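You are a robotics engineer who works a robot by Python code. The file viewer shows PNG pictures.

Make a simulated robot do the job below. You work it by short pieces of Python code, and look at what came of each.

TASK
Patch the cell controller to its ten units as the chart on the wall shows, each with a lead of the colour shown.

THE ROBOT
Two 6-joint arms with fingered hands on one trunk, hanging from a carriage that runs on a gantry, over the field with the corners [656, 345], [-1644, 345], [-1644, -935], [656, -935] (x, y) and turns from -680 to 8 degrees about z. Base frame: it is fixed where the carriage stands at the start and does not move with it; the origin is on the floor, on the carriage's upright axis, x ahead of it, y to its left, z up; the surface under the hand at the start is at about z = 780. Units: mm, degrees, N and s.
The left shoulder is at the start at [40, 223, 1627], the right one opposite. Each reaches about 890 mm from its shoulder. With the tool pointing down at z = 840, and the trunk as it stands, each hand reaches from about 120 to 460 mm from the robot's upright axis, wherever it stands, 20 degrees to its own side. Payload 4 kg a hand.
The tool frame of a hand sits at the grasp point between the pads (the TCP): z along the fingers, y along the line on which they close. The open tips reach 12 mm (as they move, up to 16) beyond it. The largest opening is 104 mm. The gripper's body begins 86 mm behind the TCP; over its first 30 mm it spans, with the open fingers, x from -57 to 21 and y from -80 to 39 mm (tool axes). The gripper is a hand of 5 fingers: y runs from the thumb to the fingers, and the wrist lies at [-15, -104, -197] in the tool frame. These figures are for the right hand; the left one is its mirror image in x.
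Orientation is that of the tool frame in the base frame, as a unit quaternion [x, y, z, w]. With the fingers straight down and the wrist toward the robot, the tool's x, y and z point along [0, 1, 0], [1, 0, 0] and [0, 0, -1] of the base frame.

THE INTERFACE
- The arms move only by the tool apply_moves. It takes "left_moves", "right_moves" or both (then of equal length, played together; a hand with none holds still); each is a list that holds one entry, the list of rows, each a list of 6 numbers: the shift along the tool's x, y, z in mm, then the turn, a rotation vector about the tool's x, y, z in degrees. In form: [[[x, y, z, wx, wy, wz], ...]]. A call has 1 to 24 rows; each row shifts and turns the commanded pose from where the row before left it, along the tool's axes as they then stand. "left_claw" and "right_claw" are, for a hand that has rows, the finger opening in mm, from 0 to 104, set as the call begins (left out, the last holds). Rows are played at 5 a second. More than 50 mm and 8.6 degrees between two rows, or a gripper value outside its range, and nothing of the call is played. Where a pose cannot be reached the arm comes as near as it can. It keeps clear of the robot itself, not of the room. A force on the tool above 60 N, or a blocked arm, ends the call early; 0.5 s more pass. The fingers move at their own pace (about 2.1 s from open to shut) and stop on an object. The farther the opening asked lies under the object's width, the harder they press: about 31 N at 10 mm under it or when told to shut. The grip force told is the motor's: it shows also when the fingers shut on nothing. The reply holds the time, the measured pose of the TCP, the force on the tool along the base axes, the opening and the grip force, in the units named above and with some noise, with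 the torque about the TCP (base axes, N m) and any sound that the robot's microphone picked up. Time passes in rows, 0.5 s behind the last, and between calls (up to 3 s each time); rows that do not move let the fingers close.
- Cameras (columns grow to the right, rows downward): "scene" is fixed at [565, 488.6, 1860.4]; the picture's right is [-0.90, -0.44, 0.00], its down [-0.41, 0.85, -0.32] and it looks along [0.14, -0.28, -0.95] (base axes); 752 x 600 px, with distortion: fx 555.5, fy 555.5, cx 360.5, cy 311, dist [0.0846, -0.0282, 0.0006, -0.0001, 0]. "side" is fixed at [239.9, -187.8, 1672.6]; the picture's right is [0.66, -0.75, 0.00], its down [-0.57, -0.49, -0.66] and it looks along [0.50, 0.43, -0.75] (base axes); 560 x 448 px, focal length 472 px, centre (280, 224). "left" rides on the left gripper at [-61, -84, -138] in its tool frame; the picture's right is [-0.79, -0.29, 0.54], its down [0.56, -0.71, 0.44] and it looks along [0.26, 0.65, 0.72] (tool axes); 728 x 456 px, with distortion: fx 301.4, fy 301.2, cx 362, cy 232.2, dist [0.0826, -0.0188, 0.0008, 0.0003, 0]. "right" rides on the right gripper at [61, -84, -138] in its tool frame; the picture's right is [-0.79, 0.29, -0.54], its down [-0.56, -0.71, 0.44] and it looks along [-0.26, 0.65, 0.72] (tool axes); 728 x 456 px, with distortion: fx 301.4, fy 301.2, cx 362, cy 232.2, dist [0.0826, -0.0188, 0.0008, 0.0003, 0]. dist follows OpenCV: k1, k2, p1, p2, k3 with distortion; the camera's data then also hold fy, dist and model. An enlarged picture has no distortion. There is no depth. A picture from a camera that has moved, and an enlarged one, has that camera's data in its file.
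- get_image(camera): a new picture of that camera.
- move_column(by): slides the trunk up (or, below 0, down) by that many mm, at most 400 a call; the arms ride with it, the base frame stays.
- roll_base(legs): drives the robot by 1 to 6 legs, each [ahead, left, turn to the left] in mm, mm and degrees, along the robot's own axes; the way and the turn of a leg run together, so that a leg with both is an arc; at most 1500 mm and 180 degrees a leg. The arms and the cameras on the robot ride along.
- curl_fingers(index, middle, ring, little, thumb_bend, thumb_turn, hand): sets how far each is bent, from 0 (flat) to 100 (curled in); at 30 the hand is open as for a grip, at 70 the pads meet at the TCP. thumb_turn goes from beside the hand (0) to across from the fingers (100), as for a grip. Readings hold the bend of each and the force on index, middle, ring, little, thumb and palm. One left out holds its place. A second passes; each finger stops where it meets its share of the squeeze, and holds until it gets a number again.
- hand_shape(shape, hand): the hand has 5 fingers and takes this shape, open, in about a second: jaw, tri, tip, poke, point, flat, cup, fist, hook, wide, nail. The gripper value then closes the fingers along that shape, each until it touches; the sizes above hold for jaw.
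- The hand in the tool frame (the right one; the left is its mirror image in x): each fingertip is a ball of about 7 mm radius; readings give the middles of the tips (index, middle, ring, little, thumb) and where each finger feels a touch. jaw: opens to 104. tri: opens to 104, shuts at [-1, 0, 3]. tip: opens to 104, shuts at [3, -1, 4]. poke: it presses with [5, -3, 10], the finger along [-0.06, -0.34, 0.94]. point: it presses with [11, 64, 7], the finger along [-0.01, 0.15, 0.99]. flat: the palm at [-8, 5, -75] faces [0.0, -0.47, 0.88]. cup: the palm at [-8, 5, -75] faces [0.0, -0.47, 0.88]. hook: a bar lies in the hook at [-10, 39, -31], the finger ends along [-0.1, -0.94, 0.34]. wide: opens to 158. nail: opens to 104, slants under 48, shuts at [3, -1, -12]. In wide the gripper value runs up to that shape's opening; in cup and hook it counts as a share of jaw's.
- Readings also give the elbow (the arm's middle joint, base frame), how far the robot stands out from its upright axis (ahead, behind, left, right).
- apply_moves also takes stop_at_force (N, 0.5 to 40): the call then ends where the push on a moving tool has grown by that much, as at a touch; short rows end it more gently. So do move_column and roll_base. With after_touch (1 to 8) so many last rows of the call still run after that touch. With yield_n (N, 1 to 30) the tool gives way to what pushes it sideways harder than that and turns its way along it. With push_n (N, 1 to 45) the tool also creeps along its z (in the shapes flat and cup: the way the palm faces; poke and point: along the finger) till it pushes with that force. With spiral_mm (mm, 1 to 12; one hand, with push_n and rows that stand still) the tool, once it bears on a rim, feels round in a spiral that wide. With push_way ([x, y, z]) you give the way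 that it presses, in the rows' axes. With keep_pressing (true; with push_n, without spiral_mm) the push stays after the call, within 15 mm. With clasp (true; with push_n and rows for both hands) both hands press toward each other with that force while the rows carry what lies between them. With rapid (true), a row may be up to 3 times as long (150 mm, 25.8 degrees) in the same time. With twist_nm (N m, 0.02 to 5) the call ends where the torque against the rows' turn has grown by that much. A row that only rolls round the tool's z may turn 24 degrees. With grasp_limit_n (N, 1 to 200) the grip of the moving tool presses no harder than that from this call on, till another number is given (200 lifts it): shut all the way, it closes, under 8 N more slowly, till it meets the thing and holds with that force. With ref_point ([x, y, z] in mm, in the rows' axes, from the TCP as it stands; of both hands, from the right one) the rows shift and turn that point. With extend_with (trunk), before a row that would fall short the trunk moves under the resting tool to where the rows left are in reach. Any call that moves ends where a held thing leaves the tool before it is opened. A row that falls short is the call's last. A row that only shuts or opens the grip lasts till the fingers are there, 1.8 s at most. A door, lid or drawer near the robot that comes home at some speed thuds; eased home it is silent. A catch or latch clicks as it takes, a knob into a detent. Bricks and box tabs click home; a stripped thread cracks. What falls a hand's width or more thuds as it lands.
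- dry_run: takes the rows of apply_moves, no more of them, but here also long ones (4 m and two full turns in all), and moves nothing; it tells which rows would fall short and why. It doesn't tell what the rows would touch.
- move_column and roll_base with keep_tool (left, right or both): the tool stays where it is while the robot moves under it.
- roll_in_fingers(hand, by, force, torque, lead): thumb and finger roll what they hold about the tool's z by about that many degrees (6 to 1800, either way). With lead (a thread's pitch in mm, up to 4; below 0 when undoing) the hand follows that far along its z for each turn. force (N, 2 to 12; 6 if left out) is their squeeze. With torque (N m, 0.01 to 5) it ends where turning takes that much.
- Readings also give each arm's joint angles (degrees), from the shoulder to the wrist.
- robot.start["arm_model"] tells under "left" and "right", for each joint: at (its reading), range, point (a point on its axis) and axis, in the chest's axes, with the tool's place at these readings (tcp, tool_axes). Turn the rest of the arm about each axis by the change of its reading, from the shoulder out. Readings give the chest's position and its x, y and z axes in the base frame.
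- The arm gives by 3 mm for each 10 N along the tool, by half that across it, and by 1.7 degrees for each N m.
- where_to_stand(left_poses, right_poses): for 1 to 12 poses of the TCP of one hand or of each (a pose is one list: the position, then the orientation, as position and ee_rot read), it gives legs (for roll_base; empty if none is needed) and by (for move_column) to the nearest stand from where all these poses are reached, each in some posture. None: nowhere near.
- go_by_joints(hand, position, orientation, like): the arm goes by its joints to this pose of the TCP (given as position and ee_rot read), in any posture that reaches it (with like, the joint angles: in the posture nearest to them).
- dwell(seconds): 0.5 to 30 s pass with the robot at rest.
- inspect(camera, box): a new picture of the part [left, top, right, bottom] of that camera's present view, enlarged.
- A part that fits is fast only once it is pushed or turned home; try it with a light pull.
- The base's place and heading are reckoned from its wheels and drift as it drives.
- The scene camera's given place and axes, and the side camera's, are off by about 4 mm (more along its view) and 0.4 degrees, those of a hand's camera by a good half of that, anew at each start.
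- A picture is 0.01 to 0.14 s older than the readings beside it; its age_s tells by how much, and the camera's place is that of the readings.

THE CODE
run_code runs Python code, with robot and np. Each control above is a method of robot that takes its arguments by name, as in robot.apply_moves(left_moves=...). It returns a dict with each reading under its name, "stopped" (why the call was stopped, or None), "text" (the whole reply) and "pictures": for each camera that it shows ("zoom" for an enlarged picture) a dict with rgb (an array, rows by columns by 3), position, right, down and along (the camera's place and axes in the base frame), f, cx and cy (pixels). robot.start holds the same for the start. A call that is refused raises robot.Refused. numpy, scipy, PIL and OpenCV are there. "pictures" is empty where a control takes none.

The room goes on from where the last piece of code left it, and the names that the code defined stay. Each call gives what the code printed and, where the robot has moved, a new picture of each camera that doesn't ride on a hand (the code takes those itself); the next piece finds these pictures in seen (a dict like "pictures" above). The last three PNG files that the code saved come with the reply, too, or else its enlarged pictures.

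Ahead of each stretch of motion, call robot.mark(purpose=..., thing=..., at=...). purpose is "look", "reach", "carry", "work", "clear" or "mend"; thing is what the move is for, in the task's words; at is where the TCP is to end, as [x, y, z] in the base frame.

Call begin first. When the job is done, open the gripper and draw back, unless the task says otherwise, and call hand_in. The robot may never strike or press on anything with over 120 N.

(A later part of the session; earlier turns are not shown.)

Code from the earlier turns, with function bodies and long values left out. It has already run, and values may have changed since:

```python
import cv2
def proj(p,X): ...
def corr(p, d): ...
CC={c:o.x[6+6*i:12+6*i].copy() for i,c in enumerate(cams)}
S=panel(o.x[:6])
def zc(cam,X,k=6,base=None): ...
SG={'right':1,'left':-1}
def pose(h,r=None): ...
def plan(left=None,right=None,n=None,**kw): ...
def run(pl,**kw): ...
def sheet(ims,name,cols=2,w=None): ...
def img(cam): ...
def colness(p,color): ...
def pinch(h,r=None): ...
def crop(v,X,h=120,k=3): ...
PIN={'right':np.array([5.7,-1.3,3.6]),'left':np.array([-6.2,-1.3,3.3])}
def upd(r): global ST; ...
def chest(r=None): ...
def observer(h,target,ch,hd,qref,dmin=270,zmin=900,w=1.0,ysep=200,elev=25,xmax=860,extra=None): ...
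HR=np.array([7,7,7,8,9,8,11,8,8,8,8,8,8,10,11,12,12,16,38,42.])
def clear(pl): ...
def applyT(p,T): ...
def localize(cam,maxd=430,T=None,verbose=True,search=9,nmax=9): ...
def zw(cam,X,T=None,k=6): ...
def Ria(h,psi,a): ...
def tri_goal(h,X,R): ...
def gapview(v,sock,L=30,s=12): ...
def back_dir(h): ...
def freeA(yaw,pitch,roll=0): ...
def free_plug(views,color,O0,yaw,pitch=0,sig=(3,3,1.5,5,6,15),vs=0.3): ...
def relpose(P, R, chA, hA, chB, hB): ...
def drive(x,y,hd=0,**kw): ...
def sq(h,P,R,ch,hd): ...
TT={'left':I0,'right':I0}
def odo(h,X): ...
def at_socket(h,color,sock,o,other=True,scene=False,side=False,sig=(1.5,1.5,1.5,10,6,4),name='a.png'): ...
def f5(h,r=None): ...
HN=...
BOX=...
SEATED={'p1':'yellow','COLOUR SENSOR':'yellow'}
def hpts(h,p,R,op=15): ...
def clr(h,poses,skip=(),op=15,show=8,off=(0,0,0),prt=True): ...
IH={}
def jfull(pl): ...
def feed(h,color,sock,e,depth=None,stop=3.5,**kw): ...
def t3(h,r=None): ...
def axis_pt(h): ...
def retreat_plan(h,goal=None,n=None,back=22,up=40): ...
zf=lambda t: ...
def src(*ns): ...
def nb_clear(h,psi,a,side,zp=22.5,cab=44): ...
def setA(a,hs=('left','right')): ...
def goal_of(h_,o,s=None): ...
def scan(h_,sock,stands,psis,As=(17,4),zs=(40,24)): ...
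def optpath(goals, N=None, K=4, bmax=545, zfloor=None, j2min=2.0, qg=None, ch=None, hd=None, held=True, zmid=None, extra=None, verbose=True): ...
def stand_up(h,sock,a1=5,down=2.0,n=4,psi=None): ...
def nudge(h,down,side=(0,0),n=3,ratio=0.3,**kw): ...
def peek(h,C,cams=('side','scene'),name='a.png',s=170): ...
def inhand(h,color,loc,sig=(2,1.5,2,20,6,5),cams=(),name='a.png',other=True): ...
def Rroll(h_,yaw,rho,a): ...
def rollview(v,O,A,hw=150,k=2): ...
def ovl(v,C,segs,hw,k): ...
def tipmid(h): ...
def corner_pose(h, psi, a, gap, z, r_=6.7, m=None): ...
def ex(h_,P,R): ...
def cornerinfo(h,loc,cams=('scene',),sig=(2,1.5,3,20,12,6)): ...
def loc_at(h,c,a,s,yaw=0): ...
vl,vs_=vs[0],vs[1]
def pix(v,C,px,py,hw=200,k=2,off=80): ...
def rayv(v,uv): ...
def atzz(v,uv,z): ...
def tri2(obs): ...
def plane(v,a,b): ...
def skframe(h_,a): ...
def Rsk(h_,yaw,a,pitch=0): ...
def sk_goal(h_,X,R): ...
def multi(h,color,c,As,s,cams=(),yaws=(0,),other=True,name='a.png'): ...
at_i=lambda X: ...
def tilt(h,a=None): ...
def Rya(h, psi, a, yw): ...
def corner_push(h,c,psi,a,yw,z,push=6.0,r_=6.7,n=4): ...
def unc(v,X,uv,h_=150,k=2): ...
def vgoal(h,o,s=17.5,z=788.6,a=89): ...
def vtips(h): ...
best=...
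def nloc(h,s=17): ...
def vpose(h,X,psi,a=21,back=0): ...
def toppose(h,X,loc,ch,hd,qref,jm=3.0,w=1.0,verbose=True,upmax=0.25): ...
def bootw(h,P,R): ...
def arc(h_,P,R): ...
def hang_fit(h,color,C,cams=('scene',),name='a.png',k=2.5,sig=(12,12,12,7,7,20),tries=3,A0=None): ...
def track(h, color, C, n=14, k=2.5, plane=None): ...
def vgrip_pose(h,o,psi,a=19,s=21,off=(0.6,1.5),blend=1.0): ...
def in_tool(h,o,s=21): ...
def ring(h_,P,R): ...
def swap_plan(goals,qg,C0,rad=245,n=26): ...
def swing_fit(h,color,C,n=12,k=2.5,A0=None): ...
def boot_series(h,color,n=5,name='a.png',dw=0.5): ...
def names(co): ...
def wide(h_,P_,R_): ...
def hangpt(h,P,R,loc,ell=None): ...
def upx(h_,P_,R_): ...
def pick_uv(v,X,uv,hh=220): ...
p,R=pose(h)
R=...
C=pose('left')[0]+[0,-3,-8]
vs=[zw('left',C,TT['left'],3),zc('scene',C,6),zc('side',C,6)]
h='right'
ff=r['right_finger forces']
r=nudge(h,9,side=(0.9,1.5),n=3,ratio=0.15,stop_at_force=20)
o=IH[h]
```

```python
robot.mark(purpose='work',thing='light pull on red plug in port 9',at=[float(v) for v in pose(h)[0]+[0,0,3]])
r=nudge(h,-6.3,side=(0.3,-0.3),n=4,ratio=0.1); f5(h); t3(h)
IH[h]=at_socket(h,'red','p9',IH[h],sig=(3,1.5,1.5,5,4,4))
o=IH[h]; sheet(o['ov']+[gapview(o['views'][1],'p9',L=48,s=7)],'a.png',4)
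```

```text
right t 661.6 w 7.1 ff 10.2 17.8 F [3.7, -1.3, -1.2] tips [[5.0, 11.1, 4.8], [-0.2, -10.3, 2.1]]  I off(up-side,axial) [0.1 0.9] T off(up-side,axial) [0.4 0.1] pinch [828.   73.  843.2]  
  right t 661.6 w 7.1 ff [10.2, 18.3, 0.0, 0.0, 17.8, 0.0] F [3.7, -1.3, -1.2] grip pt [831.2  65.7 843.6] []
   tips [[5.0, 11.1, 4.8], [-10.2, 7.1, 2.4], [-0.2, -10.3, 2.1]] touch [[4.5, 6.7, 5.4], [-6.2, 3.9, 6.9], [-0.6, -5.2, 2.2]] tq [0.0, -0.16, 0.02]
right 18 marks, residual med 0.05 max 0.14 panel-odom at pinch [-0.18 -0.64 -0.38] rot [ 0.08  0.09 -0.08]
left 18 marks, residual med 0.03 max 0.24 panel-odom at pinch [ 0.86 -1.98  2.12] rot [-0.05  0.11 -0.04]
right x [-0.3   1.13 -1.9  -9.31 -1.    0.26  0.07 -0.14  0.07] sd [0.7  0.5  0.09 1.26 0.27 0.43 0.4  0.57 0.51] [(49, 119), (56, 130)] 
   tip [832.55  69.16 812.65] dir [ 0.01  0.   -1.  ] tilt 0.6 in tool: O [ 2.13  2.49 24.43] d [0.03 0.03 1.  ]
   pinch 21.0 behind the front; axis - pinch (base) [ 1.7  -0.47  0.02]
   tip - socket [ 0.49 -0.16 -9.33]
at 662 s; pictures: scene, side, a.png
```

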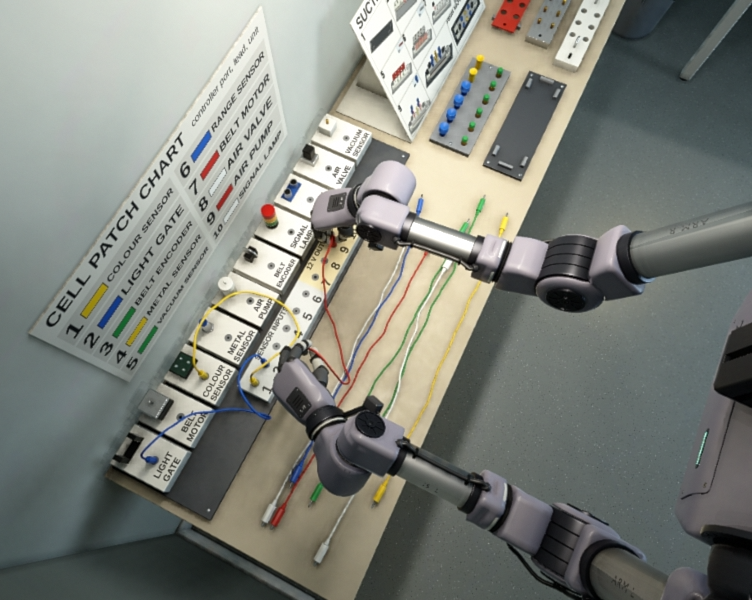

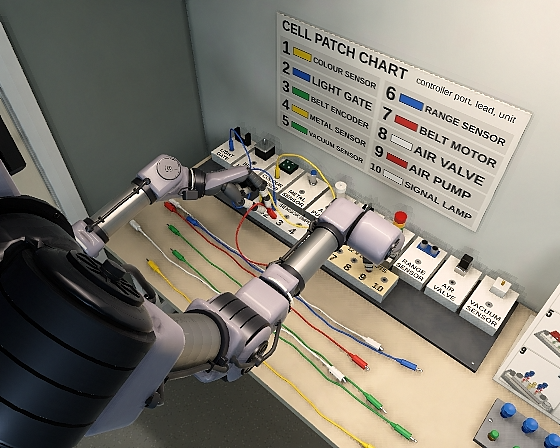

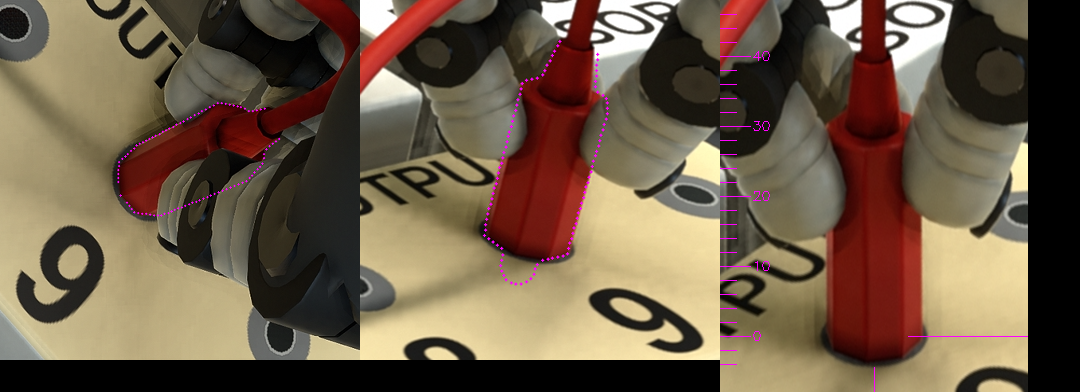

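```python
r=nudge(h,-1.7,side=(1.4,-0.5),n=2,ratio=0.2); f5(h); print(r['right_force'])
IH[h]=at_socket(h,'red','p9',IH[h],sig=(3,1.5,1.5,5,4,4))
o=IH[h]; sheet(o['ov']+[gapview(o['views'][1],'p9',L=48,s=7)],'a.png',4)
sheet([img('right'),img('left')],'b.png',2)
```

```text
right t 662.2 w 7.2 ff 10.1 17.6 F [3.1, -1.2, -2.2] tips [[5.0, 11.1, 4.8], [-0.2, -10.3, 2.1]]  I off(up-side,axial) [0.5 0.5] T off(up-side,axial) [0.8 0.9] pinch [828.1  73.1 843.3]  
  right t 662.2 w 7.2 ff [10.1, 17.5, 0.0, 0.1, 17.6, 0.0] F [3.1, -1.2, -2.2] grip pt [831.3  65.8 843.7] []
[3.1, -1.2, -2.2]
right 18 marks, residual med 0.05 max 0.14 panel-odom at pinch [-0.11 -0.61 -0.35] rot [ 0.05  0.12 -0.09]
left 18 marks, residual med 0.04 max 0.24 panel-odom at pinch [ 0.64 -1.96  2.13] rot [-0.04  0.11 -0.05]
right x [ 0.34  0.23  0.16 -1.98 -0.17 -0.21  0.06 -0.32  0.06] sd [0.72 0.51 0.15 1.47 0.34 0.41 0.4  0.57 0.51] [(46, 116), (50, 131)] 
   tip [832.71  68.83 812.42] dir [ 0. -0. -1.] tilt 0.3 in tool: O [ 1.89  2.58 24.78] d [0.03 0.03 1.  ]
   pinch 21.4 behind the front; axis - pinch (base) [ 1.93 -0.63  0.01]
   tip - socket [ 0.64 -0.49 -9.56]
at 662 s; pictures: scene, side, a.png, b.png
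```

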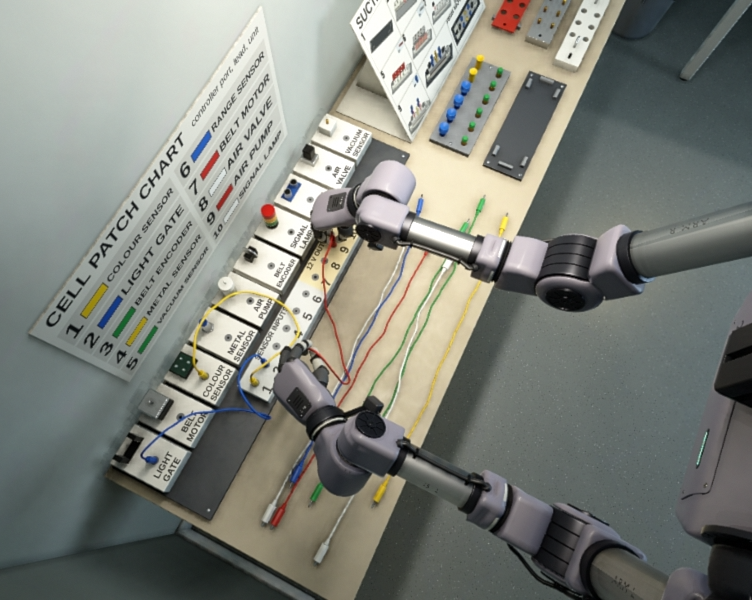

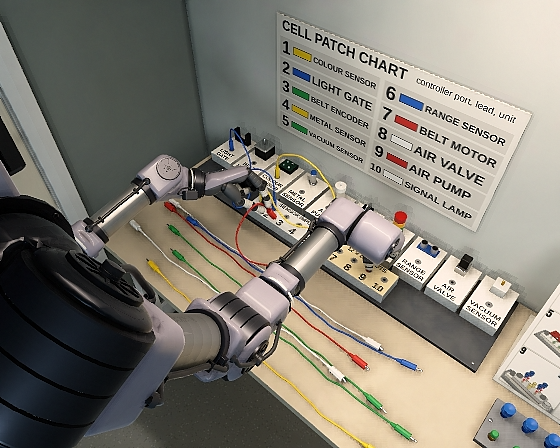

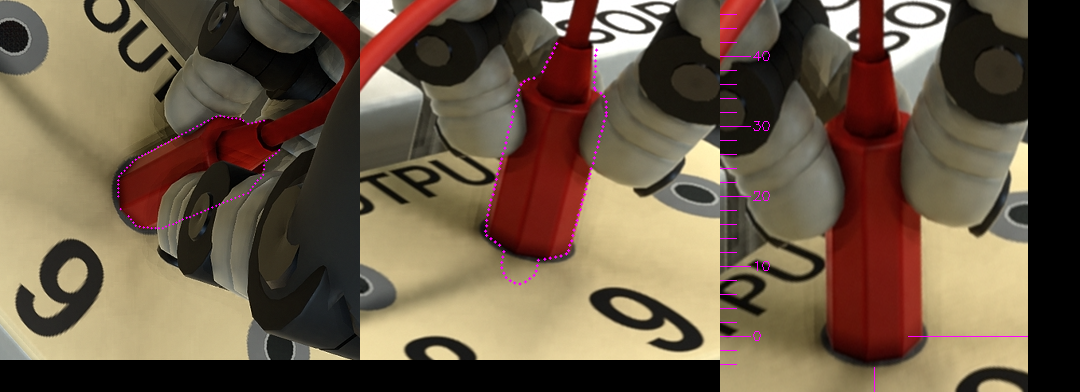

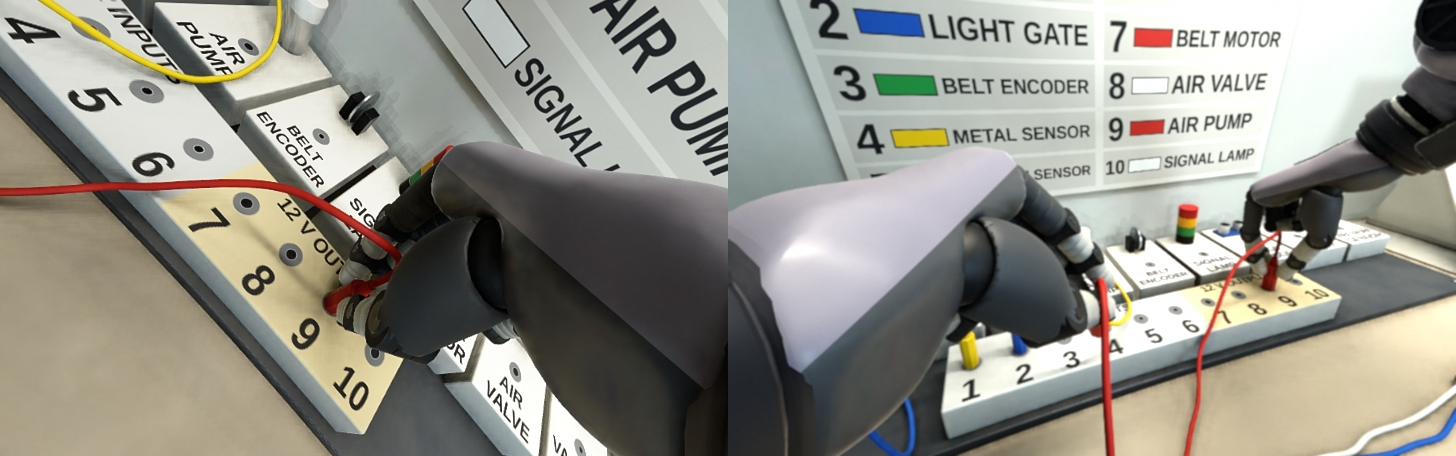

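```python
SEATED.append('p9') if isinstance(SEATED,list) else SEATED.add('p9')
print(SEATED)
hl='left'; p,R=pose(hl); C=p+[0,-3,-28]
vs=[zc('side',C,6),zw('left',C,TT['left'],4),zc('scene',C,6)]
best=None
for pit,yw in ((80,0),(70,90),(70,180),(70,-90),(70,0)):
    o=free_plug(vs,'red',C+freeA(yw,pit)[:,0]*17,yw,pit,sig=(6,6,6,30,15,20),vs=1.0)
    sc=sum(q[0]/q[1] for q in o['q'])
    if best is None or sc>best[0]: best=(sc,o)
o=best[1]; c,t,d=in_tool(hl,o); print(o['A'][:,0],'boot top in tool',(R.T@(odo(hl,o['O']-o['A'][:,0]*40)-p)).round(1),'down in tool',(R.T@[0,0,-1.]).round(2))
sheet(o['ov'],'a.png',3)
```

```text
Traceback (most recent call last):
  File "code405", line 1, in <module>
    SEATED.append('p9') if isinstance(SEATED,list) else SEATED.add('p9')
                                                        ^^^^^^^^^^
AttributeError: 'dict' object has no attribute 'add'
at 662 s; pictures: none, as the robot has not moved
```

```python
print(SEATED); SEATED['p9']='red'
hl='left'; p,R=pose(hl); C=p+[0,-3,-28]
vs=[zc('side',C,6),zw('left',C,TT['left'],4),zc('scene',C,6)]
best=None
for pit,yw in ((80,0),(70,90),(70,180),(70,-90),(70,0)):
    o=free_plug(vs,'red',C+freeA(yw,pit)[:,0]*17,yw,pit,sig=(6,6,6,30,15,20),vs=1.0)
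    sc=sum(q[0]/q[1] for q in o['q'])
    if best is None or sc>best[0]: best=(sc,o)
o=best[1]; c,t,d=in_tool(hl,o); print(o['A'][:,0],'boot top in tool',(R.T@(odo(hl,o['O']-o['A'][:,0]*40)-p)).round(1),'down in tool',(R.T@[0,0,-1.]).round(2))
sheet(o['ov'],'a.png',3)
```

```text
{'p1': 'yellow', 'COLOUR SENSOR': 'yellow', 'LIGHT GATE': 'blue', 'p2': 'blue'}
red front [755.47 303.67 879.7 ] yaw -17.8 pitch 100.8 roll 2.7 sd [0.94 0.82 1.15 2.17 1.79 7.31] [(5, 55), (32, 157), (0, 51)]
red front [764.48 291.65 884.16] yaw 44.0 pitch 93.3 roll 23.5 sd [ 0.88  0.71  1.29 15.8   0.61 15.24] [(6, 54), (32, 140), (0, 49)]
red front [755.18 304.43 876.84] yaw 160.1 pitch 68.8 roll 18.4 sd [ 0.89  0.63  0.96  0.98  2.18 11.09] [(10, 60), (35, 167), (4, 56)]
red front [756.74 293.68 885.15] yaw -143.3 pitch 86.6 roll 16.9 sd [ 0.64  0.52  0.95 11.64  0.51 11.21] [(15, 54), (36, 145), (6, 49)]
red front [756.24 294.13 884.88] yaw 20.0 pitch 94.6 roll 0.8 sd [0.69 0.53 0.98 8.73 0.77 8.36] [(13, 54), (38, 146), (6, 49)]
   in tool: at tips level [-11.1  10. ] s 50.3 a 38 yaw -25
[-0.05 -0.04 -1.  ] boot top in tool [-5.3  5.6 10.8] down in tool [ 0.6  -0.39  0.7 ]
at 662 s; pictures: a.png
```

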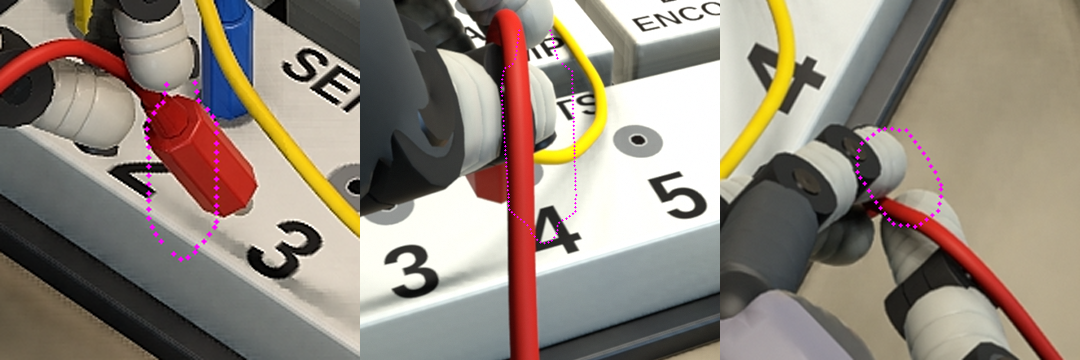

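```python
import io,contextlib
B=TT[hl][0]@(p+R@np.array([1.5,0,3.5]))+TT[hl][1]; res=[]
for pit,yw in ((55,0),(50,30),(55,-30),(40,10),(65,10),(45,50)):
    with contextlib.redirect_stdout(io.StringIO()):
        o=free_plug(vs,'red',B+freeA(yw,pit)[:,0]*40,yw,pit,sig=(4,4,4,12,10,20),vs=0.8)
    sc=sum(q[0]/q[1] for q in o['q']); res.append((sc,len(res),o)); print(pit,yw,round(sc,2),o['q'],o['O'].round(1),o['A'][:,0].round(2))
o=max(res)[2]; c,t,d=in_tool(hl,o); print(o['A'][:,0],'boot top in tool',(R.T@(odo(hl,o['O']-o['A'][:,0]*40)-p)).round(1),'down in tool',(R.T@[0,0,-1.]).round(2))
sheet(o['ov'],'a.png',3)
```

```text
55 0 0.93 [(28, 45), (25, 94), (2, 45)] [773.6 296.7 880.2] [ 0.37 -0.16 -0.91]
50 30 0.59 [(16, 31), (8, 127), (1, 70)] [777.2 313.7 883.7] [ 0.48  0.52 -0.71]
55 -30 0.89 [(29, 47), (26, 94), (0, 45)] [773.3 296.3 880.5] [ 0.37 -0.16 -0.91]
40 10 0.4 [(9, 41), (9, 95), (6, 74)] [774.5 308.6 889.7] [ 0.85  0.14 -0.5 ]
65 10 0.7 [(23, 39), (11, 99), (0, 49)] [772.6 296.8 881.9] [ 0.45  0.08 -0.89]
45 50 0.23 [(3, 39), (12, 128), (5, 78)] [768.8 319.1 891.4] [ 0.72  0.48 -0.51]
   in tool: at tips level [0.9 2.2] s 49.3 a 32 yaw -0
[ 0.37 -0.16 -0.91] boot top in tool [ 5.8  2.2 11.4] down in tool [ 0.6  -0.39  0.7 ]
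at 662 s; pictures: a.png
```

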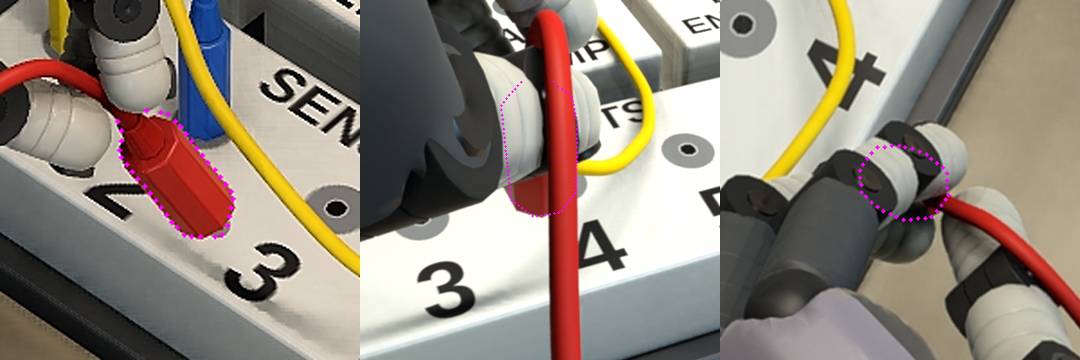

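```python
oL=o; p,R=pose(hl); print('ytool',R[:,1].round(2),'z',R[:,2].round(2),'index side',(-R[:,0]).round(2))
ch,hd=chest()
for X in ((745,310,832),(740,330,832),(735,350,832)):
  for psi in (100,110,120,130):
    print(X,psi,[sq(hl,tri_goal(hl,np.array(X)-[0,0,dz],Ria(hl,psi,a)),Ria(hl,psi,a),ch,hd) for a,dz in ((28,0),(8,20))])
print(Ria(hl,120,28)[:,1].round(2))
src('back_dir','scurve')
sheet([zc('scene',np.array([760,280,790.]),2.5)],'a.png',1)
```

```text
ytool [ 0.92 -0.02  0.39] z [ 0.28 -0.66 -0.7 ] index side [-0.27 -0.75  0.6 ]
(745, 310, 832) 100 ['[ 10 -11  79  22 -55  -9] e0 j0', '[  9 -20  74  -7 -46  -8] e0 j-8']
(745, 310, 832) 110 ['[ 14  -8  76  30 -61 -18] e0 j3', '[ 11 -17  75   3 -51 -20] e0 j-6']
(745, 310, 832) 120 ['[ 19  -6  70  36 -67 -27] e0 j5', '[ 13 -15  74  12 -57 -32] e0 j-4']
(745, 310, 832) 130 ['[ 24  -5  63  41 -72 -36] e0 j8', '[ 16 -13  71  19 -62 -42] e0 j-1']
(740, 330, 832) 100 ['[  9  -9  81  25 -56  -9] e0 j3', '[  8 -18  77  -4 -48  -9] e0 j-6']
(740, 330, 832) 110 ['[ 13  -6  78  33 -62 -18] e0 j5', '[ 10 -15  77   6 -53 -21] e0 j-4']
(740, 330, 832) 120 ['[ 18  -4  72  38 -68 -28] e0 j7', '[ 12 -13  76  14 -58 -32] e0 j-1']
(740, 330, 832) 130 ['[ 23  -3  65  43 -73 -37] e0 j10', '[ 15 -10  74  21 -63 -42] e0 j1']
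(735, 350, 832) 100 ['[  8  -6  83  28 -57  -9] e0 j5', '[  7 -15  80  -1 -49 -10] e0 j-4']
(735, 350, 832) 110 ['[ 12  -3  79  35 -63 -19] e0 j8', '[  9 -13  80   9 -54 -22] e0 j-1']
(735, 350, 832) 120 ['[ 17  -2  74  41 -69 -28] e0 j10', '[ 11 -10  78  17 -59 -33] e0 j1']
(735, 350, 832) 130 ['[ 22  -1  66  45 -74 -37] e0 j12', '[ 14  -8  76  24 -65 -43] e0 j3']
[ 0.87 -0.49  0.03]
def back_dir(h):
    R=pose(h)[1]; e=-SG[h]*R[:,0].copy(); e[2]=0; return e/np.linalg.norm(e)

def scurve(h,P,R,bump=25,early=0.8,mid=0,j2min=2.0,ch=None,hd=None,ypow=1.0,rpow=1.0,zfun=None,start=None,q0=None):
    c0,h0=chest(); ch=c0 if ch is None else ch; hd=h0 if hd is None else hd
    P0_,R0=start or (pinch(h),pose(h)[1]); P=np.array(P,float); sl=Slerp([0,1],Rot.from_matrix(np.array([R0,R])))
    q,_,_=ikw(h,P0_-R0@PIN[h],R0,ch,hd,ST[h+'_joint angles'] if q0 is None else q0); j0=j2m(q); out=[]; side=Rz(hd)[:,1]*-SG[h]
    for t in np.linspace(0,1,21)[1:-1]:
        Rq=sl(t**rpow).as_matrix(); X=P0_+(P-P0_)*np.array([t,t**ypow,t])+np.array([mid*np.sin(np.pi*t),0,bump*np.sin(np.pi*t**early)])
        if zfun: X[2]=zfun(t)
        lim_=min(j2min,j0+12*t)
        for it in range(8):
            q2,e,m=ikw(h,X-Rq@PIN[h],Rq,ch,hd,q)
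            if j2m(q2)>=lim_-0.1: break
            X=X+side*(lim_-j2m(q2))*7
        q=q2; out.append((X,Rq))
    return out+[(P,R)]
at 662 s; pictures: a.png
```

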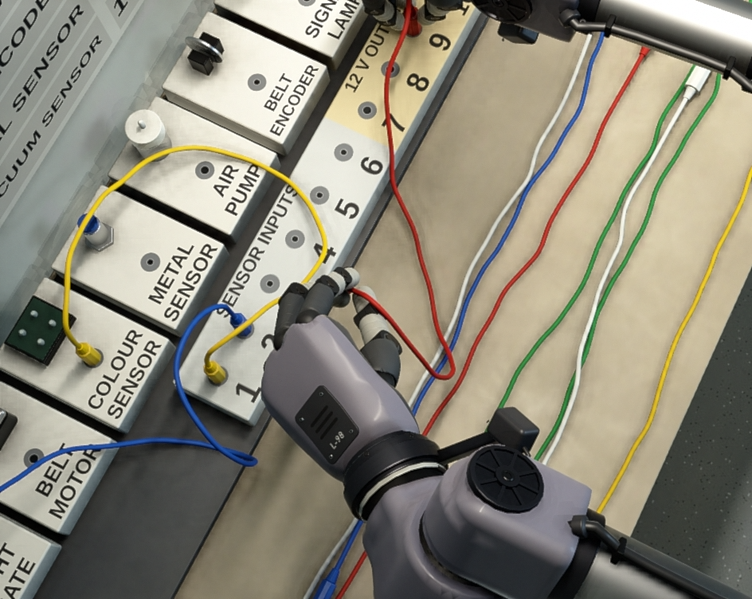

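```python
print({k:(np.array(a).tolist(),np.array(b).tolist()) for k,(a,b) in BOX.items()})
X=S['AIR PUMP']+[0,0,22]
for psi in (50,60,70,80,90):
    R_=Ria(hl,psi,3); P_=tri_goal(hl,X,R_); print(psi,end=' '); clr(hl,[(P_-R_@PIN[hl],R_)],op=24,show=25)
for B in ((330,10),(330,-30),(300,10),(300,-30),(280,50),(350,40)):
    chB=np.array([B[0],B[1],1392.5]); print(B)
    for psi in (60,75,90):
        R_=Ria(hl,psi,3); print('   ',psi,sq(hl,tri_goal(hl,X,R_),R_,chB,0),'| up',sq(hl,tri_goal(hl,X+[0,0,70],R_),R_,chB,0),'| table',sq(hl,tri_goal(hl,[745,290,812],Ria(hl,psi,5)),Ria(hl,psi,5),chB,0))
    print('    now',sq(hl,pinch(hl),pose(hl)[1],chB,0))
sheet([zc('side',S['AIR PUMP'],6),zc('scene',S['AIR PUMP'],6)],'a.png',2)
```

```text
{'plate': ([790, -222, 770], [1003, 638, 792]), 'ctrl': ([796.0, 9.8, 780.0], [862, 409, 822]), 'units': ([878, -208, 780], [1003, 626, 822]), 'wall': ([1003, -2000, 0], [1100, 2000, 3000]), 'table': ([505, -2000, 700], [1003, 655, 780]), 'easel': ([760, -900, 780], [1003, -240, 1150]), 'lwall': ([-2000, 800, 0], [2000, 900, 3000]), 'dCOL': ([953, 398, 780], [992, 442, 842]), 'dMET': ([961, 326, 780], [979, 344, 872]), 'dPUMP': ([957, 238, 780], [984, 264, 870]), 'dENC': ([953, 150, 780], [990, 185, 848]), 'dENC2': ([953, 164, 780], [990, 171, 868]), 'dLAMP': ([956, 69, 780], [984, 97, 892]), 'dRANGE': ([956, -26, 780], [984, 24, 848]), 'dMOT': ([952, 480, 780], [992, 526, 860]), 'dLG': ([952, 560, 780], [992, 615, 872]), 'dVAL': ([952, -110, 780], [992, -60, 872]), 'dVAC': ([952, -195, 780], [992, -145, 872])}
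50    left clear: dPUMP/iDIP -5 @0, units/ttip 15 @0
60    left clear: dPUMP/iDIP -7 @0, units/ttip 15 @0
70    left clear: dPUMP/iDIP -8 @0, units/ttip 15 @0
80    left clear: dPUMP/iDIP -8 @0, units/ttip 15 @0
90    left clear: dPUMP/iDIP -7 @0, units/ttip 15 @0
(330, 10)
    60 [ 18  -8  65 -32 -51  44] e0 j3 | up [ 19 -10  78 -29 -63  37] e0 j2 | table [-12  -5  96 -25 -48  40] e0 j6
    75 [ 17  -6  69 -17 -49  23] e0 j6 | up [ 18  -7  83 -15 -62  18] e0 j5 | table [-13  -1  99  -8 -47  20] e0 j10
    90 [ 18  -3  72   0 -51   1] e0 j9 | up [ 18  -3  85  -1 -64   1] e0 j9 | table [-12   4 101   9 -49   1] e0 j16
    now [-21  41 106 102 -26 -30] e0 j52
(330, -30)
    60 [ 18  -4  66 -26 -51  42] e0 j8 | up [ 19  -5  79 -23 -63  35] e0 j7 | table [-12   1  96 -19 -49  40] e0 j13
    75 [ 17  -1  70 -11 -49  20] e0 j10 | up [ 18  -1  83 -10 -62  18] e0 j10 | table [-13   6  98  -2 -47  21] e0 j17
    90 [ 18   2  72   6 -51  -1] e0 j14 | up [ 18   3  85   5 -64   0] e0 j14 | table [-13  12 100  15 -48   2] e0 j23
    now [-20  48  99 120 -27 -43] e0 j59
(300, 10)
    60 [ 24  -8  56 -33 -48  47] e0 j6 | up [ 24  -9  70 -29 -61  39] e0 j4 | table [ -7  -5  91 -25 -49  40] e0 j7
    75 [ 23  -5  61 -17 -46  24] e0 j7 | up [ 23  -6  75 -15 -60  20] e0 j6 | table [ -8  -1  94  -8 -48  20] e0 j11
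    90 [ 23  -2  63   0 -48   1] e0 j11 | up [ 23  -3  77   0 -61   1] e0 j10 | table [ -7   4  96   9 -50   0] e0 j16
    now [-15  37 102  96 -30 -27] e0 j48
(300, -30)
    60 [ 24  -4  57 -27 -48  44] e0 j10 | up [ 24  -4  71 -24 -61  37] e0 j9 | table [ -7   1  91 -18 -49  40] e0 j13
    75 [ 23  -1  61 -11 -47  21] e0 j12 | up [ 23  -1  75 -10 -60  18] e0 j12 | table [ -8   6  94  -2 -48  20] e0 j17
    90 [ 24   2  63   6 -48  -1] e0 j15 | up [ 23   2  77   5 -61   0] e0 j15 | table [ -8  11  95  15 -49   1] e0 j22
    now [-14  44  96 111 -31 -37] e0 j55
(280, 50)
    60 [ 29 -11  46 -39 -46  54] e0 j4 | up [ 28 -13  63 -35 -59  43] e0 j2 | table [ -4 -10  87 -31 -48  41] e0 j1
    75 [ 28  -9  52 -24 -44  29] e0 j5 | up [ 26 -11  68 -21 -57  23] e0 j4 | table [ -4  -7  91 -14 -47  20] e0 j5
    90 [ 28  -6  56  -6 -45   5] e0 j8 | up [ 27  -7  71  -6 -58   3] e0 j7 | table [ -4  -2  93   3 -50   0] e0 j9
    now [-11  28 103  81 -34 -19] e0 j39
(350, 40)
    60 [ 15 -12  69 -36 -52  45] e0 j-1 | up [ 15 -15  82 -34 -63  37] e0 j-3 | table [-15 -11  97 -30 -47  39] e0 j0
    75 [ 14 -10  74 -21 -50  23] e0 j1 | up [ 14 -12  86 -20 -62  18] e0 j-0 | table [-16  -6 101 -13 -46  18] e0 j5
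    90 [ 14  -7  77  -5 -52   2] e0 j5 | up [ 14  -8  89  -5 -64   1] e0 j4 | table [-16  -1 104   4 -49  -1] e0 j10
    now [-24  37 111  92 -25 -24] e0 j47
at 662 s; pictures: a.png
```

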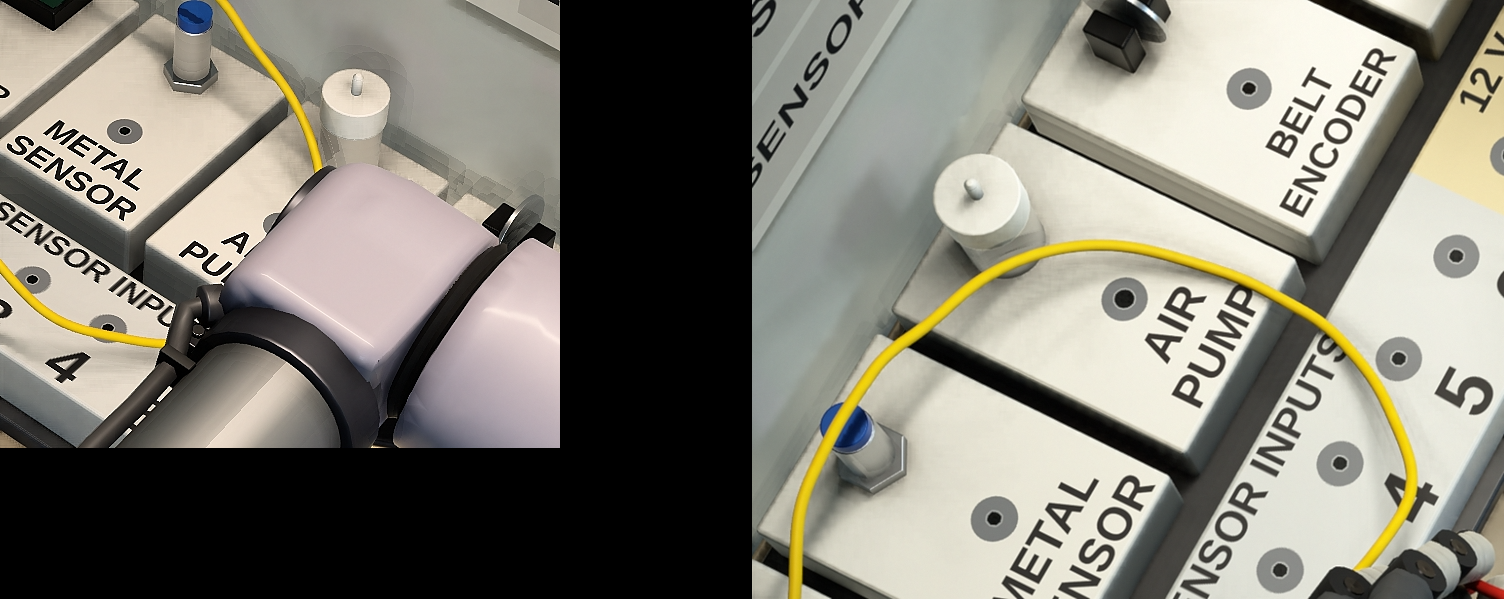

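```python
def cable3d(color,C,cams,k=3,zr=(782,960),step=14,kk=None):
    vs=[(zw(c,C,TT[c],(kk or {}).get(c,k)) if c in SG else zc(c,C,(kk or {}).get(c,k))) for c in cams]; ms=[cv2.GaussianBlur(colness(v,color).astype(np.float32),(0,0),2.0) for v in vs]
    m=(colness(vs[0],color)>0.5).astype(np.uint8); D=cv2.distanceTransform(m,cv2.DIST_L2,3); ys,xs=np.nonzero((D>=cv2.dilate(D,np.ones((3,3)))-0.3)&(D>1.2)); pts=[]
    for x,y in zip(xs,ys):
        if all((x-a)**2+(y-b)**2>step**2 for a,b in pts): pts.append((x,y))
    zs=np.arange(zr[0],zr[1],1.0); out=[]
    for u in pts:
        a,b=atzz(vs[0],np.array(u,float),zs[0]),atzz(vs[0],np.array(u,float),zs[-1]); X=a+np.outer((zs-zs[0])/(zs[-1]-zs[0]),b-a); sc=np.zeros(len(zs))
        for v,mm in zip(vs[1:],ms[1:]):
            uv=proj(v,X); sc+=cv2.remap(mm,uv[:,0].astype(np.float32)[None],uv[:,1].astype(np.float32)[None],cv2.INTER_LINEAR)[0]
        i=sc.argmax()
        if sc[i]>0.35: out.append(np.r_[X[i],sc[i]])
    return np.array(out),vs
Y,vs_=cable3d('yellow',np.array([890,290,850.]),('scene','right','side'),k=3.5,zr=(820,930),step=28,kk={'right':2,'side':3})
Y=Y[np.argsort(np.arctan2(Y[:,1]-330,Y[:,0]-885)%(2*np.pi))]; print(Y.round(0).astype(int)[:,:3].tolist())
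def cyld(A,c,r_,zt): 
    dr=np.maximum(np.linalg.norm(A[...,:2]-c,axis=-1)-r_,0); dz=np.maximum(A[...,2]-zt,0); return np.hypot(dr,dz)
for psi in (40,50,60,110,120,130,140):
    R_=Ria(hl,psi,3); P_=tri_goal(hl,S['AIR PUMP']+[0,0,23],R_); s=''
    for op in (8,17):
        A=hpts(hl,P_-R_@PIN[hl],R_,op); D=cyld(A,np.array([970.5,251]),13,862)-HR; s+=' op%d %s %.0f'%(op,HN[D.argmin()],D.min())
    print(psi,s,[sq(hl,P_,R_,np.array([bx,by,1392.5]),0) for bx,by in ((300,60),(280,120))])
sheet(vs_,'a.png',3,w=600)
```

```text
Traceback (most recent call last):
  File "code410", line 14, in <module>
    Y,vs_=cable3d('yellow',np.array([890,290,850.]),('scene','right','side'),k=3.5,zr=(820,930),step=28,kk={'right':2,'side':3})
          ~~~~~~~^^^^^^^^^^^^^^^^^^^^^^^^^^^^^^^^^^^^^^^^^^^^^^^^^^^^^^^^^^^^^^^^^^^^^^^^^^^^^^^^^^^^^^^^^^^^^^^^^^^^^^^^^^^^^^^
  File "code410", line 2, in cable3d
    vs=[(zw(c,C,TT[c],(kk or {}).get(c,k)) if c in SG else zc(c,C,(kk or {}).get(c,k))) for c in cams]; ms=[cv2.GaussianBlur(colness(v,color).astype(np.float32),(0,0),2.0) for v in vs]
                                                                                                                             ~~~~~~~^^^^^^^^^
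  File "code19", line 43, in colness
    if k not in p:
       ^^^^^^^^^^
TypeError: argument of type 'NoneType' is not iterable
at 662 s; pictures: 3983_zoom.png, 3986_zoom.png
```

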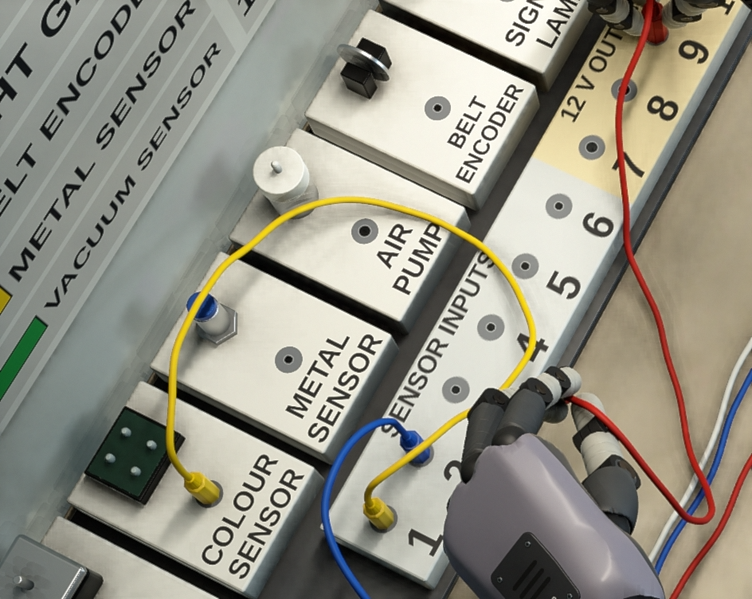

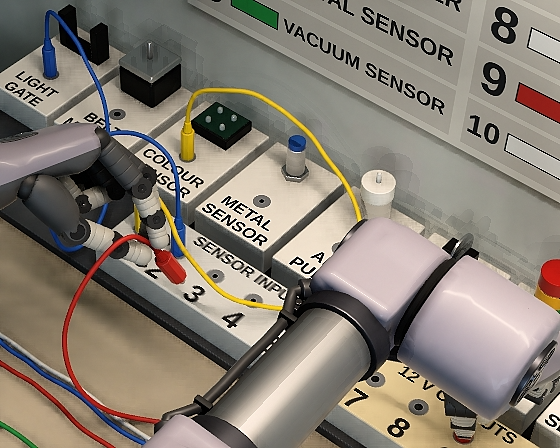

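```python
def vw(c,C,k):
    v=(zw(c,C,TT[c],k) if c in SG else zc(c,C,k)) if k>1 else None
    return v if v is not None else (applyT(corr(img(c),CC[c]),TT[c]) if c in SG else corr(img(c),CC[c]))
def cable3d(color,C,cams,ks,zr=(782,960),step=14,thr=0.35):
    vs=[vw(c,C,k) for c,k in zip(cams,ks)]; ms=[cv2.GaussianBlur(colness(v,color).astype(np.float32),(0,0),1.5) for v in vs]
    m=(colness(vs[0],color)>0.5).astype(np.uint8); D=cv2.distanceTransform(m,cv2.DIST_L2,3); ys,xs=np.nonzero((D>=cv2.dilate(D,np.ones((3,3)))-0.3)&(D>1.2)); pts=[]
    for x,y in zip(xs,ys):
        if all((x-a)**2+(y-b)**2>step**2 for a,b in pts): pts.append((x,y))
    zs=np.arange(zr[0],zr[1],1.0); out=[]
    for u in pts:
        a,b=atzz(vs[0],np.array(u,float),zs[0]),atzz(vs[0],np.array(u,float),zs[-1]); X=a+np.outer((zs-zs[0])/(zs[-1]-zs[0]),b-a); sc=np.zeros(len(zs))
        for v,mm in zip(vs[1:],ms[1:]):
            uv=proj(v,X); sc+=cv2.remap(mm,uv[:,0].astype(np.float32)[None],uv[:,1].astype(np.float32)[None],cv2.INTER_LINEAR)[0]
        i=sc.argmax()
        if sc[i]>thr: out.append(np.r_[X[i],sc[i]])
    return np.array(out),vs
Y,vs_=cable3d('yellow',np.array([890,290,850.]),('scene','right','side'),(3.5,1,3),zr=(820,930),step=24)
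Y=Y[np.argsort(np.arctan2(Y[:,1]-330,Y[:,0]-885)%(2*np.pi))]; print(Y.round(0).astype(int)[:,:3].tolist())
def cyld(A,c,r_,zt): 
    dr=np.maximum(np.linalg.norm(A[...,:2]-c,axis=-1)-r_,0); dz=np.maximum(A[...,2]-zt,0); return np.hypot(dr,dz)
for psi in (40,50,60,110,120,130,140):
    R_=Ria(hl,psi,3); P_=tri_goal(hl,S['AIR PUMP']+[0,0,23],R_); s=''
    for op in (8,17):
        A=hpts(hl,P_-R_@PIN[hl],R_,op); D=cyld(A,np.array([970.5,251]),13,862)-HR; s+=' op%d %s %.0f'%(op,HN[D.argmin()],D.min())
    print(psi,s,[sq(hl,P_,R_,np.array([bx,by,1392.5]),0) for bx,by in ((300,60),(280,120))])
sheet(vs_,'a.png',3,w=500)
```

```text
[[956, 337, 896], [953, 351, 902], [950, 363, 906], [945, 376, 907], [940, 387, 905], [935, 397, 902], [930, 408, 899], [926, 417, 885], [924, 419, 850], [817, 352, 882], [809, 341, 894], [798, 333, 914], [797, 293, 868], [798, 278, 859], [806, 264, 849], [819, 253, 841], [833, 243, 833], [848, 235, 827], [862, 230, 825], [877, 229, 824], [891, 229, 824], [904, 231, 826], [917, 233, 829], [929, 238, 834], [939, 245, 841], [947, 256, 850], [957, 266, 846], [973, 272, 820], [958, 294, 868], [959, 308, 879], [958, 323, 889]]
40  op8 iDIP 7 op17 iDIP 6 ['[ 30 -14  42 -52 -57  79] e0 j1', '[ 40 -18  23 -60 -55  93] e0 j1']
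50  op8 iDIP 5 op17 iDIP 2 ['[ 27 -14  48 -47 -52  66] e0 j1', '[ 35 -18  33 -56 -51  78] e0 j-0']
60  op8 iDIP 3 op17 iDIP -1 ['[ 25 -13  53 -40 -49  52] e0 j1', '[ 31 -17  40 -49 -46  63] e0 j-1']
110  op8 mPIP 5 op17 mPIP 5 ['[ 26  -4  63  14 -53 -23] e0 j10', '[ 31 -10  53   7 -48 -20] e0 j6']
120  op8 mPIP 5 op17 mPIP 5 ['[ 29  -1  60  23 -57 -36] e0 j13', '[ 33  -8  51  17 -52 -33] e0 j9']
130  op8 rPIP 6 op17 rPIP 6 ['[ 32   0  56  30 -61 -48] e0 j17', '[ 37  -6  46  25 -55 -46] e0 j12']
140  op8 rPIP 6 op17 rPIP 6 ['[ 37   2  48  36 -65 -60] e0 j20', '[ 43  -4  37  32 -58 -59] e0 j16']
at 662 s; pictures: a.png
```

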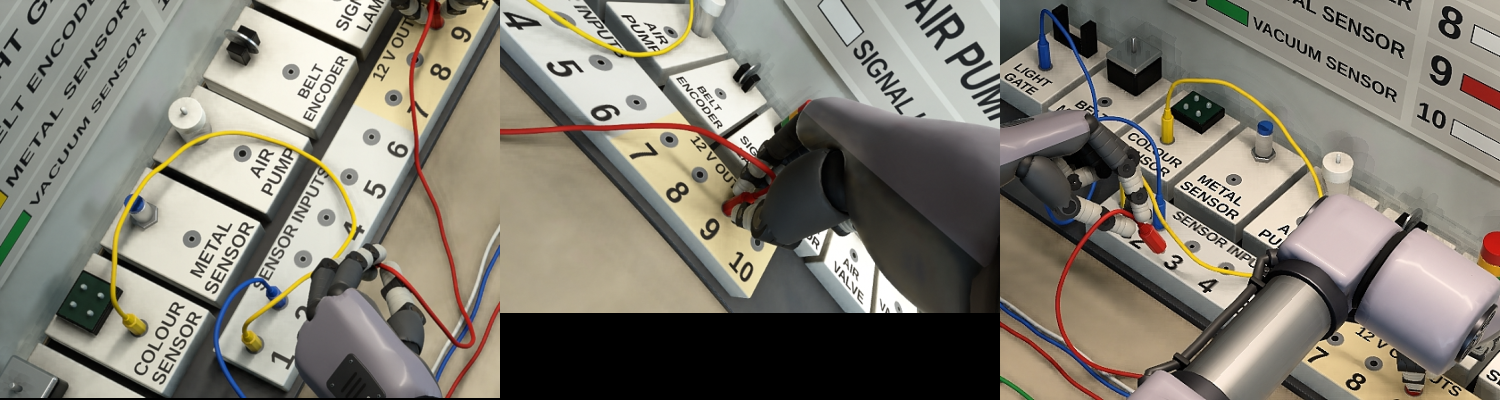

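```python
chB=np.array([285,120,1392.5]); ch,hd=chest()
PO,RO,qO=observer('right',S['AIR PUMP']+[0,0,25],chB,0,[10,-5,0,75,20,-50,0],zmin=925,xmax=800,ysep=215)
Pa,Ra=relpose(PO,RO,chB,0,ch,hd); print(Pa.round(0))
pl=retreat_plan('right',(Pa,Ra),back=18,up=48); jfull(pl); clr('right',pl['right'],op=24,show=12)
pl2=dict(pl); pl2['left']=[pose('left')]*len(pl['right']); clear(pl2)
print(np.array([p+R@PIN['right'] for p,R in pl['right']]).round(0).tolist())
Y,vs_=cable3d('red',np.array([790,170,840.]),('scene','left','right'),(3.5,1.5,1),zr=(782,920),step=30,thr=0.5); print(Y[np.argsort(Y[:,1])].round(0).astype(int)[:,:3].tolist())
sheet(vs_,'a.png',3,w=500)
```

```text
observer right [ -2.  -9. 102.  35. -49. -12.] pinch [801.  37. 925.] cam [ 677.   -5. 1036.] wrist [ 701.  -75. 1012.] uv [209. 233.] dist 402 pin dir [ 0.3   0.15 -0.94] cost 1.5
[730. 156. 924.]
  right 10 rows; end q [ -2.  -9. 102.  35. -49. -12.] j2 margin 3.0 err 0.0 min|q6| 49 max joint step 11 row max 36 mm 7.5 deg
   right clear: p9/mDIP 1 @0
  right lowest 836 lowest over panel 836 max x 882 y -36..164
  left lowest 914 lowest over panel 9999 max x 785 y 294..494
  hands apart 131; pinch distance max 271
[[828.0, 73.0, 843.0], [828.0, 73.0, 843.0], [830.0, 69.0, 863.0], [832.0, 57.0, 896.0], [812.0, 77.0, 915.0], [794.0, 94.0, 926.0], [775.0, 112.0, 930.0], [757.0, 129.0, 929.0], [739.0, 147.0, 926.0], [730.0, 156.0, 924.0]]
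[[654, 8, 832], [860, 30, 798], [654, 30, 837], [833, 70, 854], [974, 77, 864], [1092, 88, 804], [818, 106, 896], [818, 120, 887], [818, 134, 876], [814, 146, 864], [659, 156, 832], [807, 157, 852], [801, 168, 838], [795, 179, 824], [788, 191, 811], [776, 201, 802], [763, 211, 795], [752, 222, 787], [726, 250, 795], [670, 254, 806], [724, 258, 882], [709, 275, 846], [700, 286, 833], [690, 292, 807], [745, 298, 883], [758, 300, 896], [732, 300, 866], [709, 317, 919], [696, 322, 911]]
at 662 s; pictures: a.png
```

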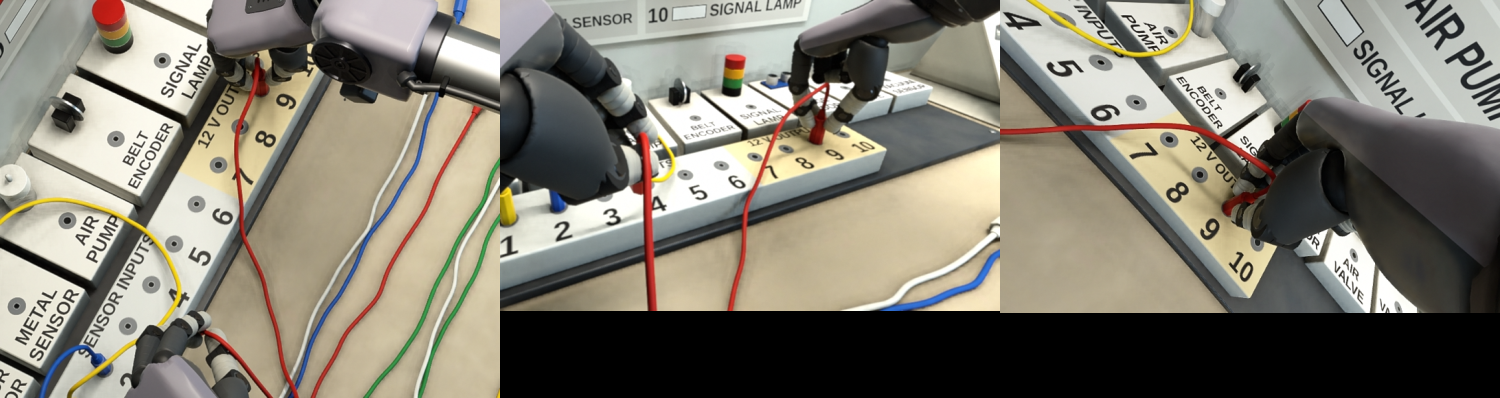

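```python
pl=retreat_plan('right',None,back=20,up=50)
P1=pinch('right')+back_dir('right')*20+[0,0,50]; R1=pose('right')[1]; b=back_dir('right'); p0,R0=pose('right')
pl=plan(right=[(pinch('right')+b*6+[0,0,22],R0),(P1,R0),(PO,RO)]); pl['right']=[(p0,R0)]*2+pl['right']; jfull(pl); clr('right',pl['right'],op=24,show=12)
print(np.array([p+R@PIN['right'] for p,R in pl['right']]).round(0).tolist())
robot.mark(purpose='clear',thing='red plug in port 9',at=[float(v) for v in pl['right'][-1][0]])
r=run(pl,right_claw=24); f5('right')
robot.mark(purpose='carry',thing='red plug to AIR PUMP',at=[float(v) for v in pose('left')[0]])
r=drive(285,120,0,keep_tool='both'); print(r['stopped'],chest(),pinch('left'),pinch('right')); f5('left'); t3('left')
TT['left']=localize('left',T=TT['left'],search=14) or TT['left']; TT['right']=localize('right',T=TT['right'],search=14) or TT['right']
C=pose('left')[0]+[5,-3,-12]; vs=[vw('left',C,3),vw('right',C,6),zc('scene',C,6),zc('side',C,6)]
sheet([crop(vs[0],C,220,1),crop(vs[1],C,220,1),crop(vs[2],C,110,2),crop(vs[3],C,110,2)],'a.png',4)
```

```text
right 10 rows; end q [ 10.  11.  88.  55. -46. -13.] j2 margin 5.4 err 0.0 min|q6| 46 max joint step 10 row max 36 mm 7.6 deg
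   right clear: p9/mDIP 1 @0
[[828.0, 73.0, 843.0], [828.0, 73.0, 843.0], [830.0, 68.0, 863.0], [834.0, 53.0, 895.0], [834.0, 48.0, 905.0], [832.0, 43.0, 913.0], [827.0, 40.0, 919.0], [820.0, 38.0, 923.0], [808.0, 37.0, 925.0], [801.0, 37.0, 925.0]]
  right t 665.7 w 25.4 ff [0.0, 0.0, 0.0, 0.1, 0.2, 0.0] F [-1.0, 0.2, -1.0] grip pt [802.6  32.4 923.7] []
None (array([ 284.5,  120.5, 1392. ]), -0.08594360481195855) [746.64 302.19 925.22] [796.55  38.96 926.13]
  left t 669.3 w 1.7 ff [0.0, 0.0, 0.1, 0.0, 0.0, 0.0] F [0.0, -0.4, 0.3] grip pt [749.7 308.4 920.3] []
   tips [[-6.1, 7.7, 4.4], [9.5, 4.7, 2.0], [1.1, -7.9, 3.1]] touch [None, None, None] tq [0.02, 0.0, 0.01]
left 13 marks, residual med 0.04 max 0.15 panel-odom at pinch [-0.88 -0.47  1.52] rot [0.08 0.07 0.01]
right 14 marks, residual med 0.05 max 0.12 panel-odom at pinch [ 0.59  1.88 -0.07] rot [0.02 0.06 0.02]
at 669 s; pictures: scene, side, a.png
```

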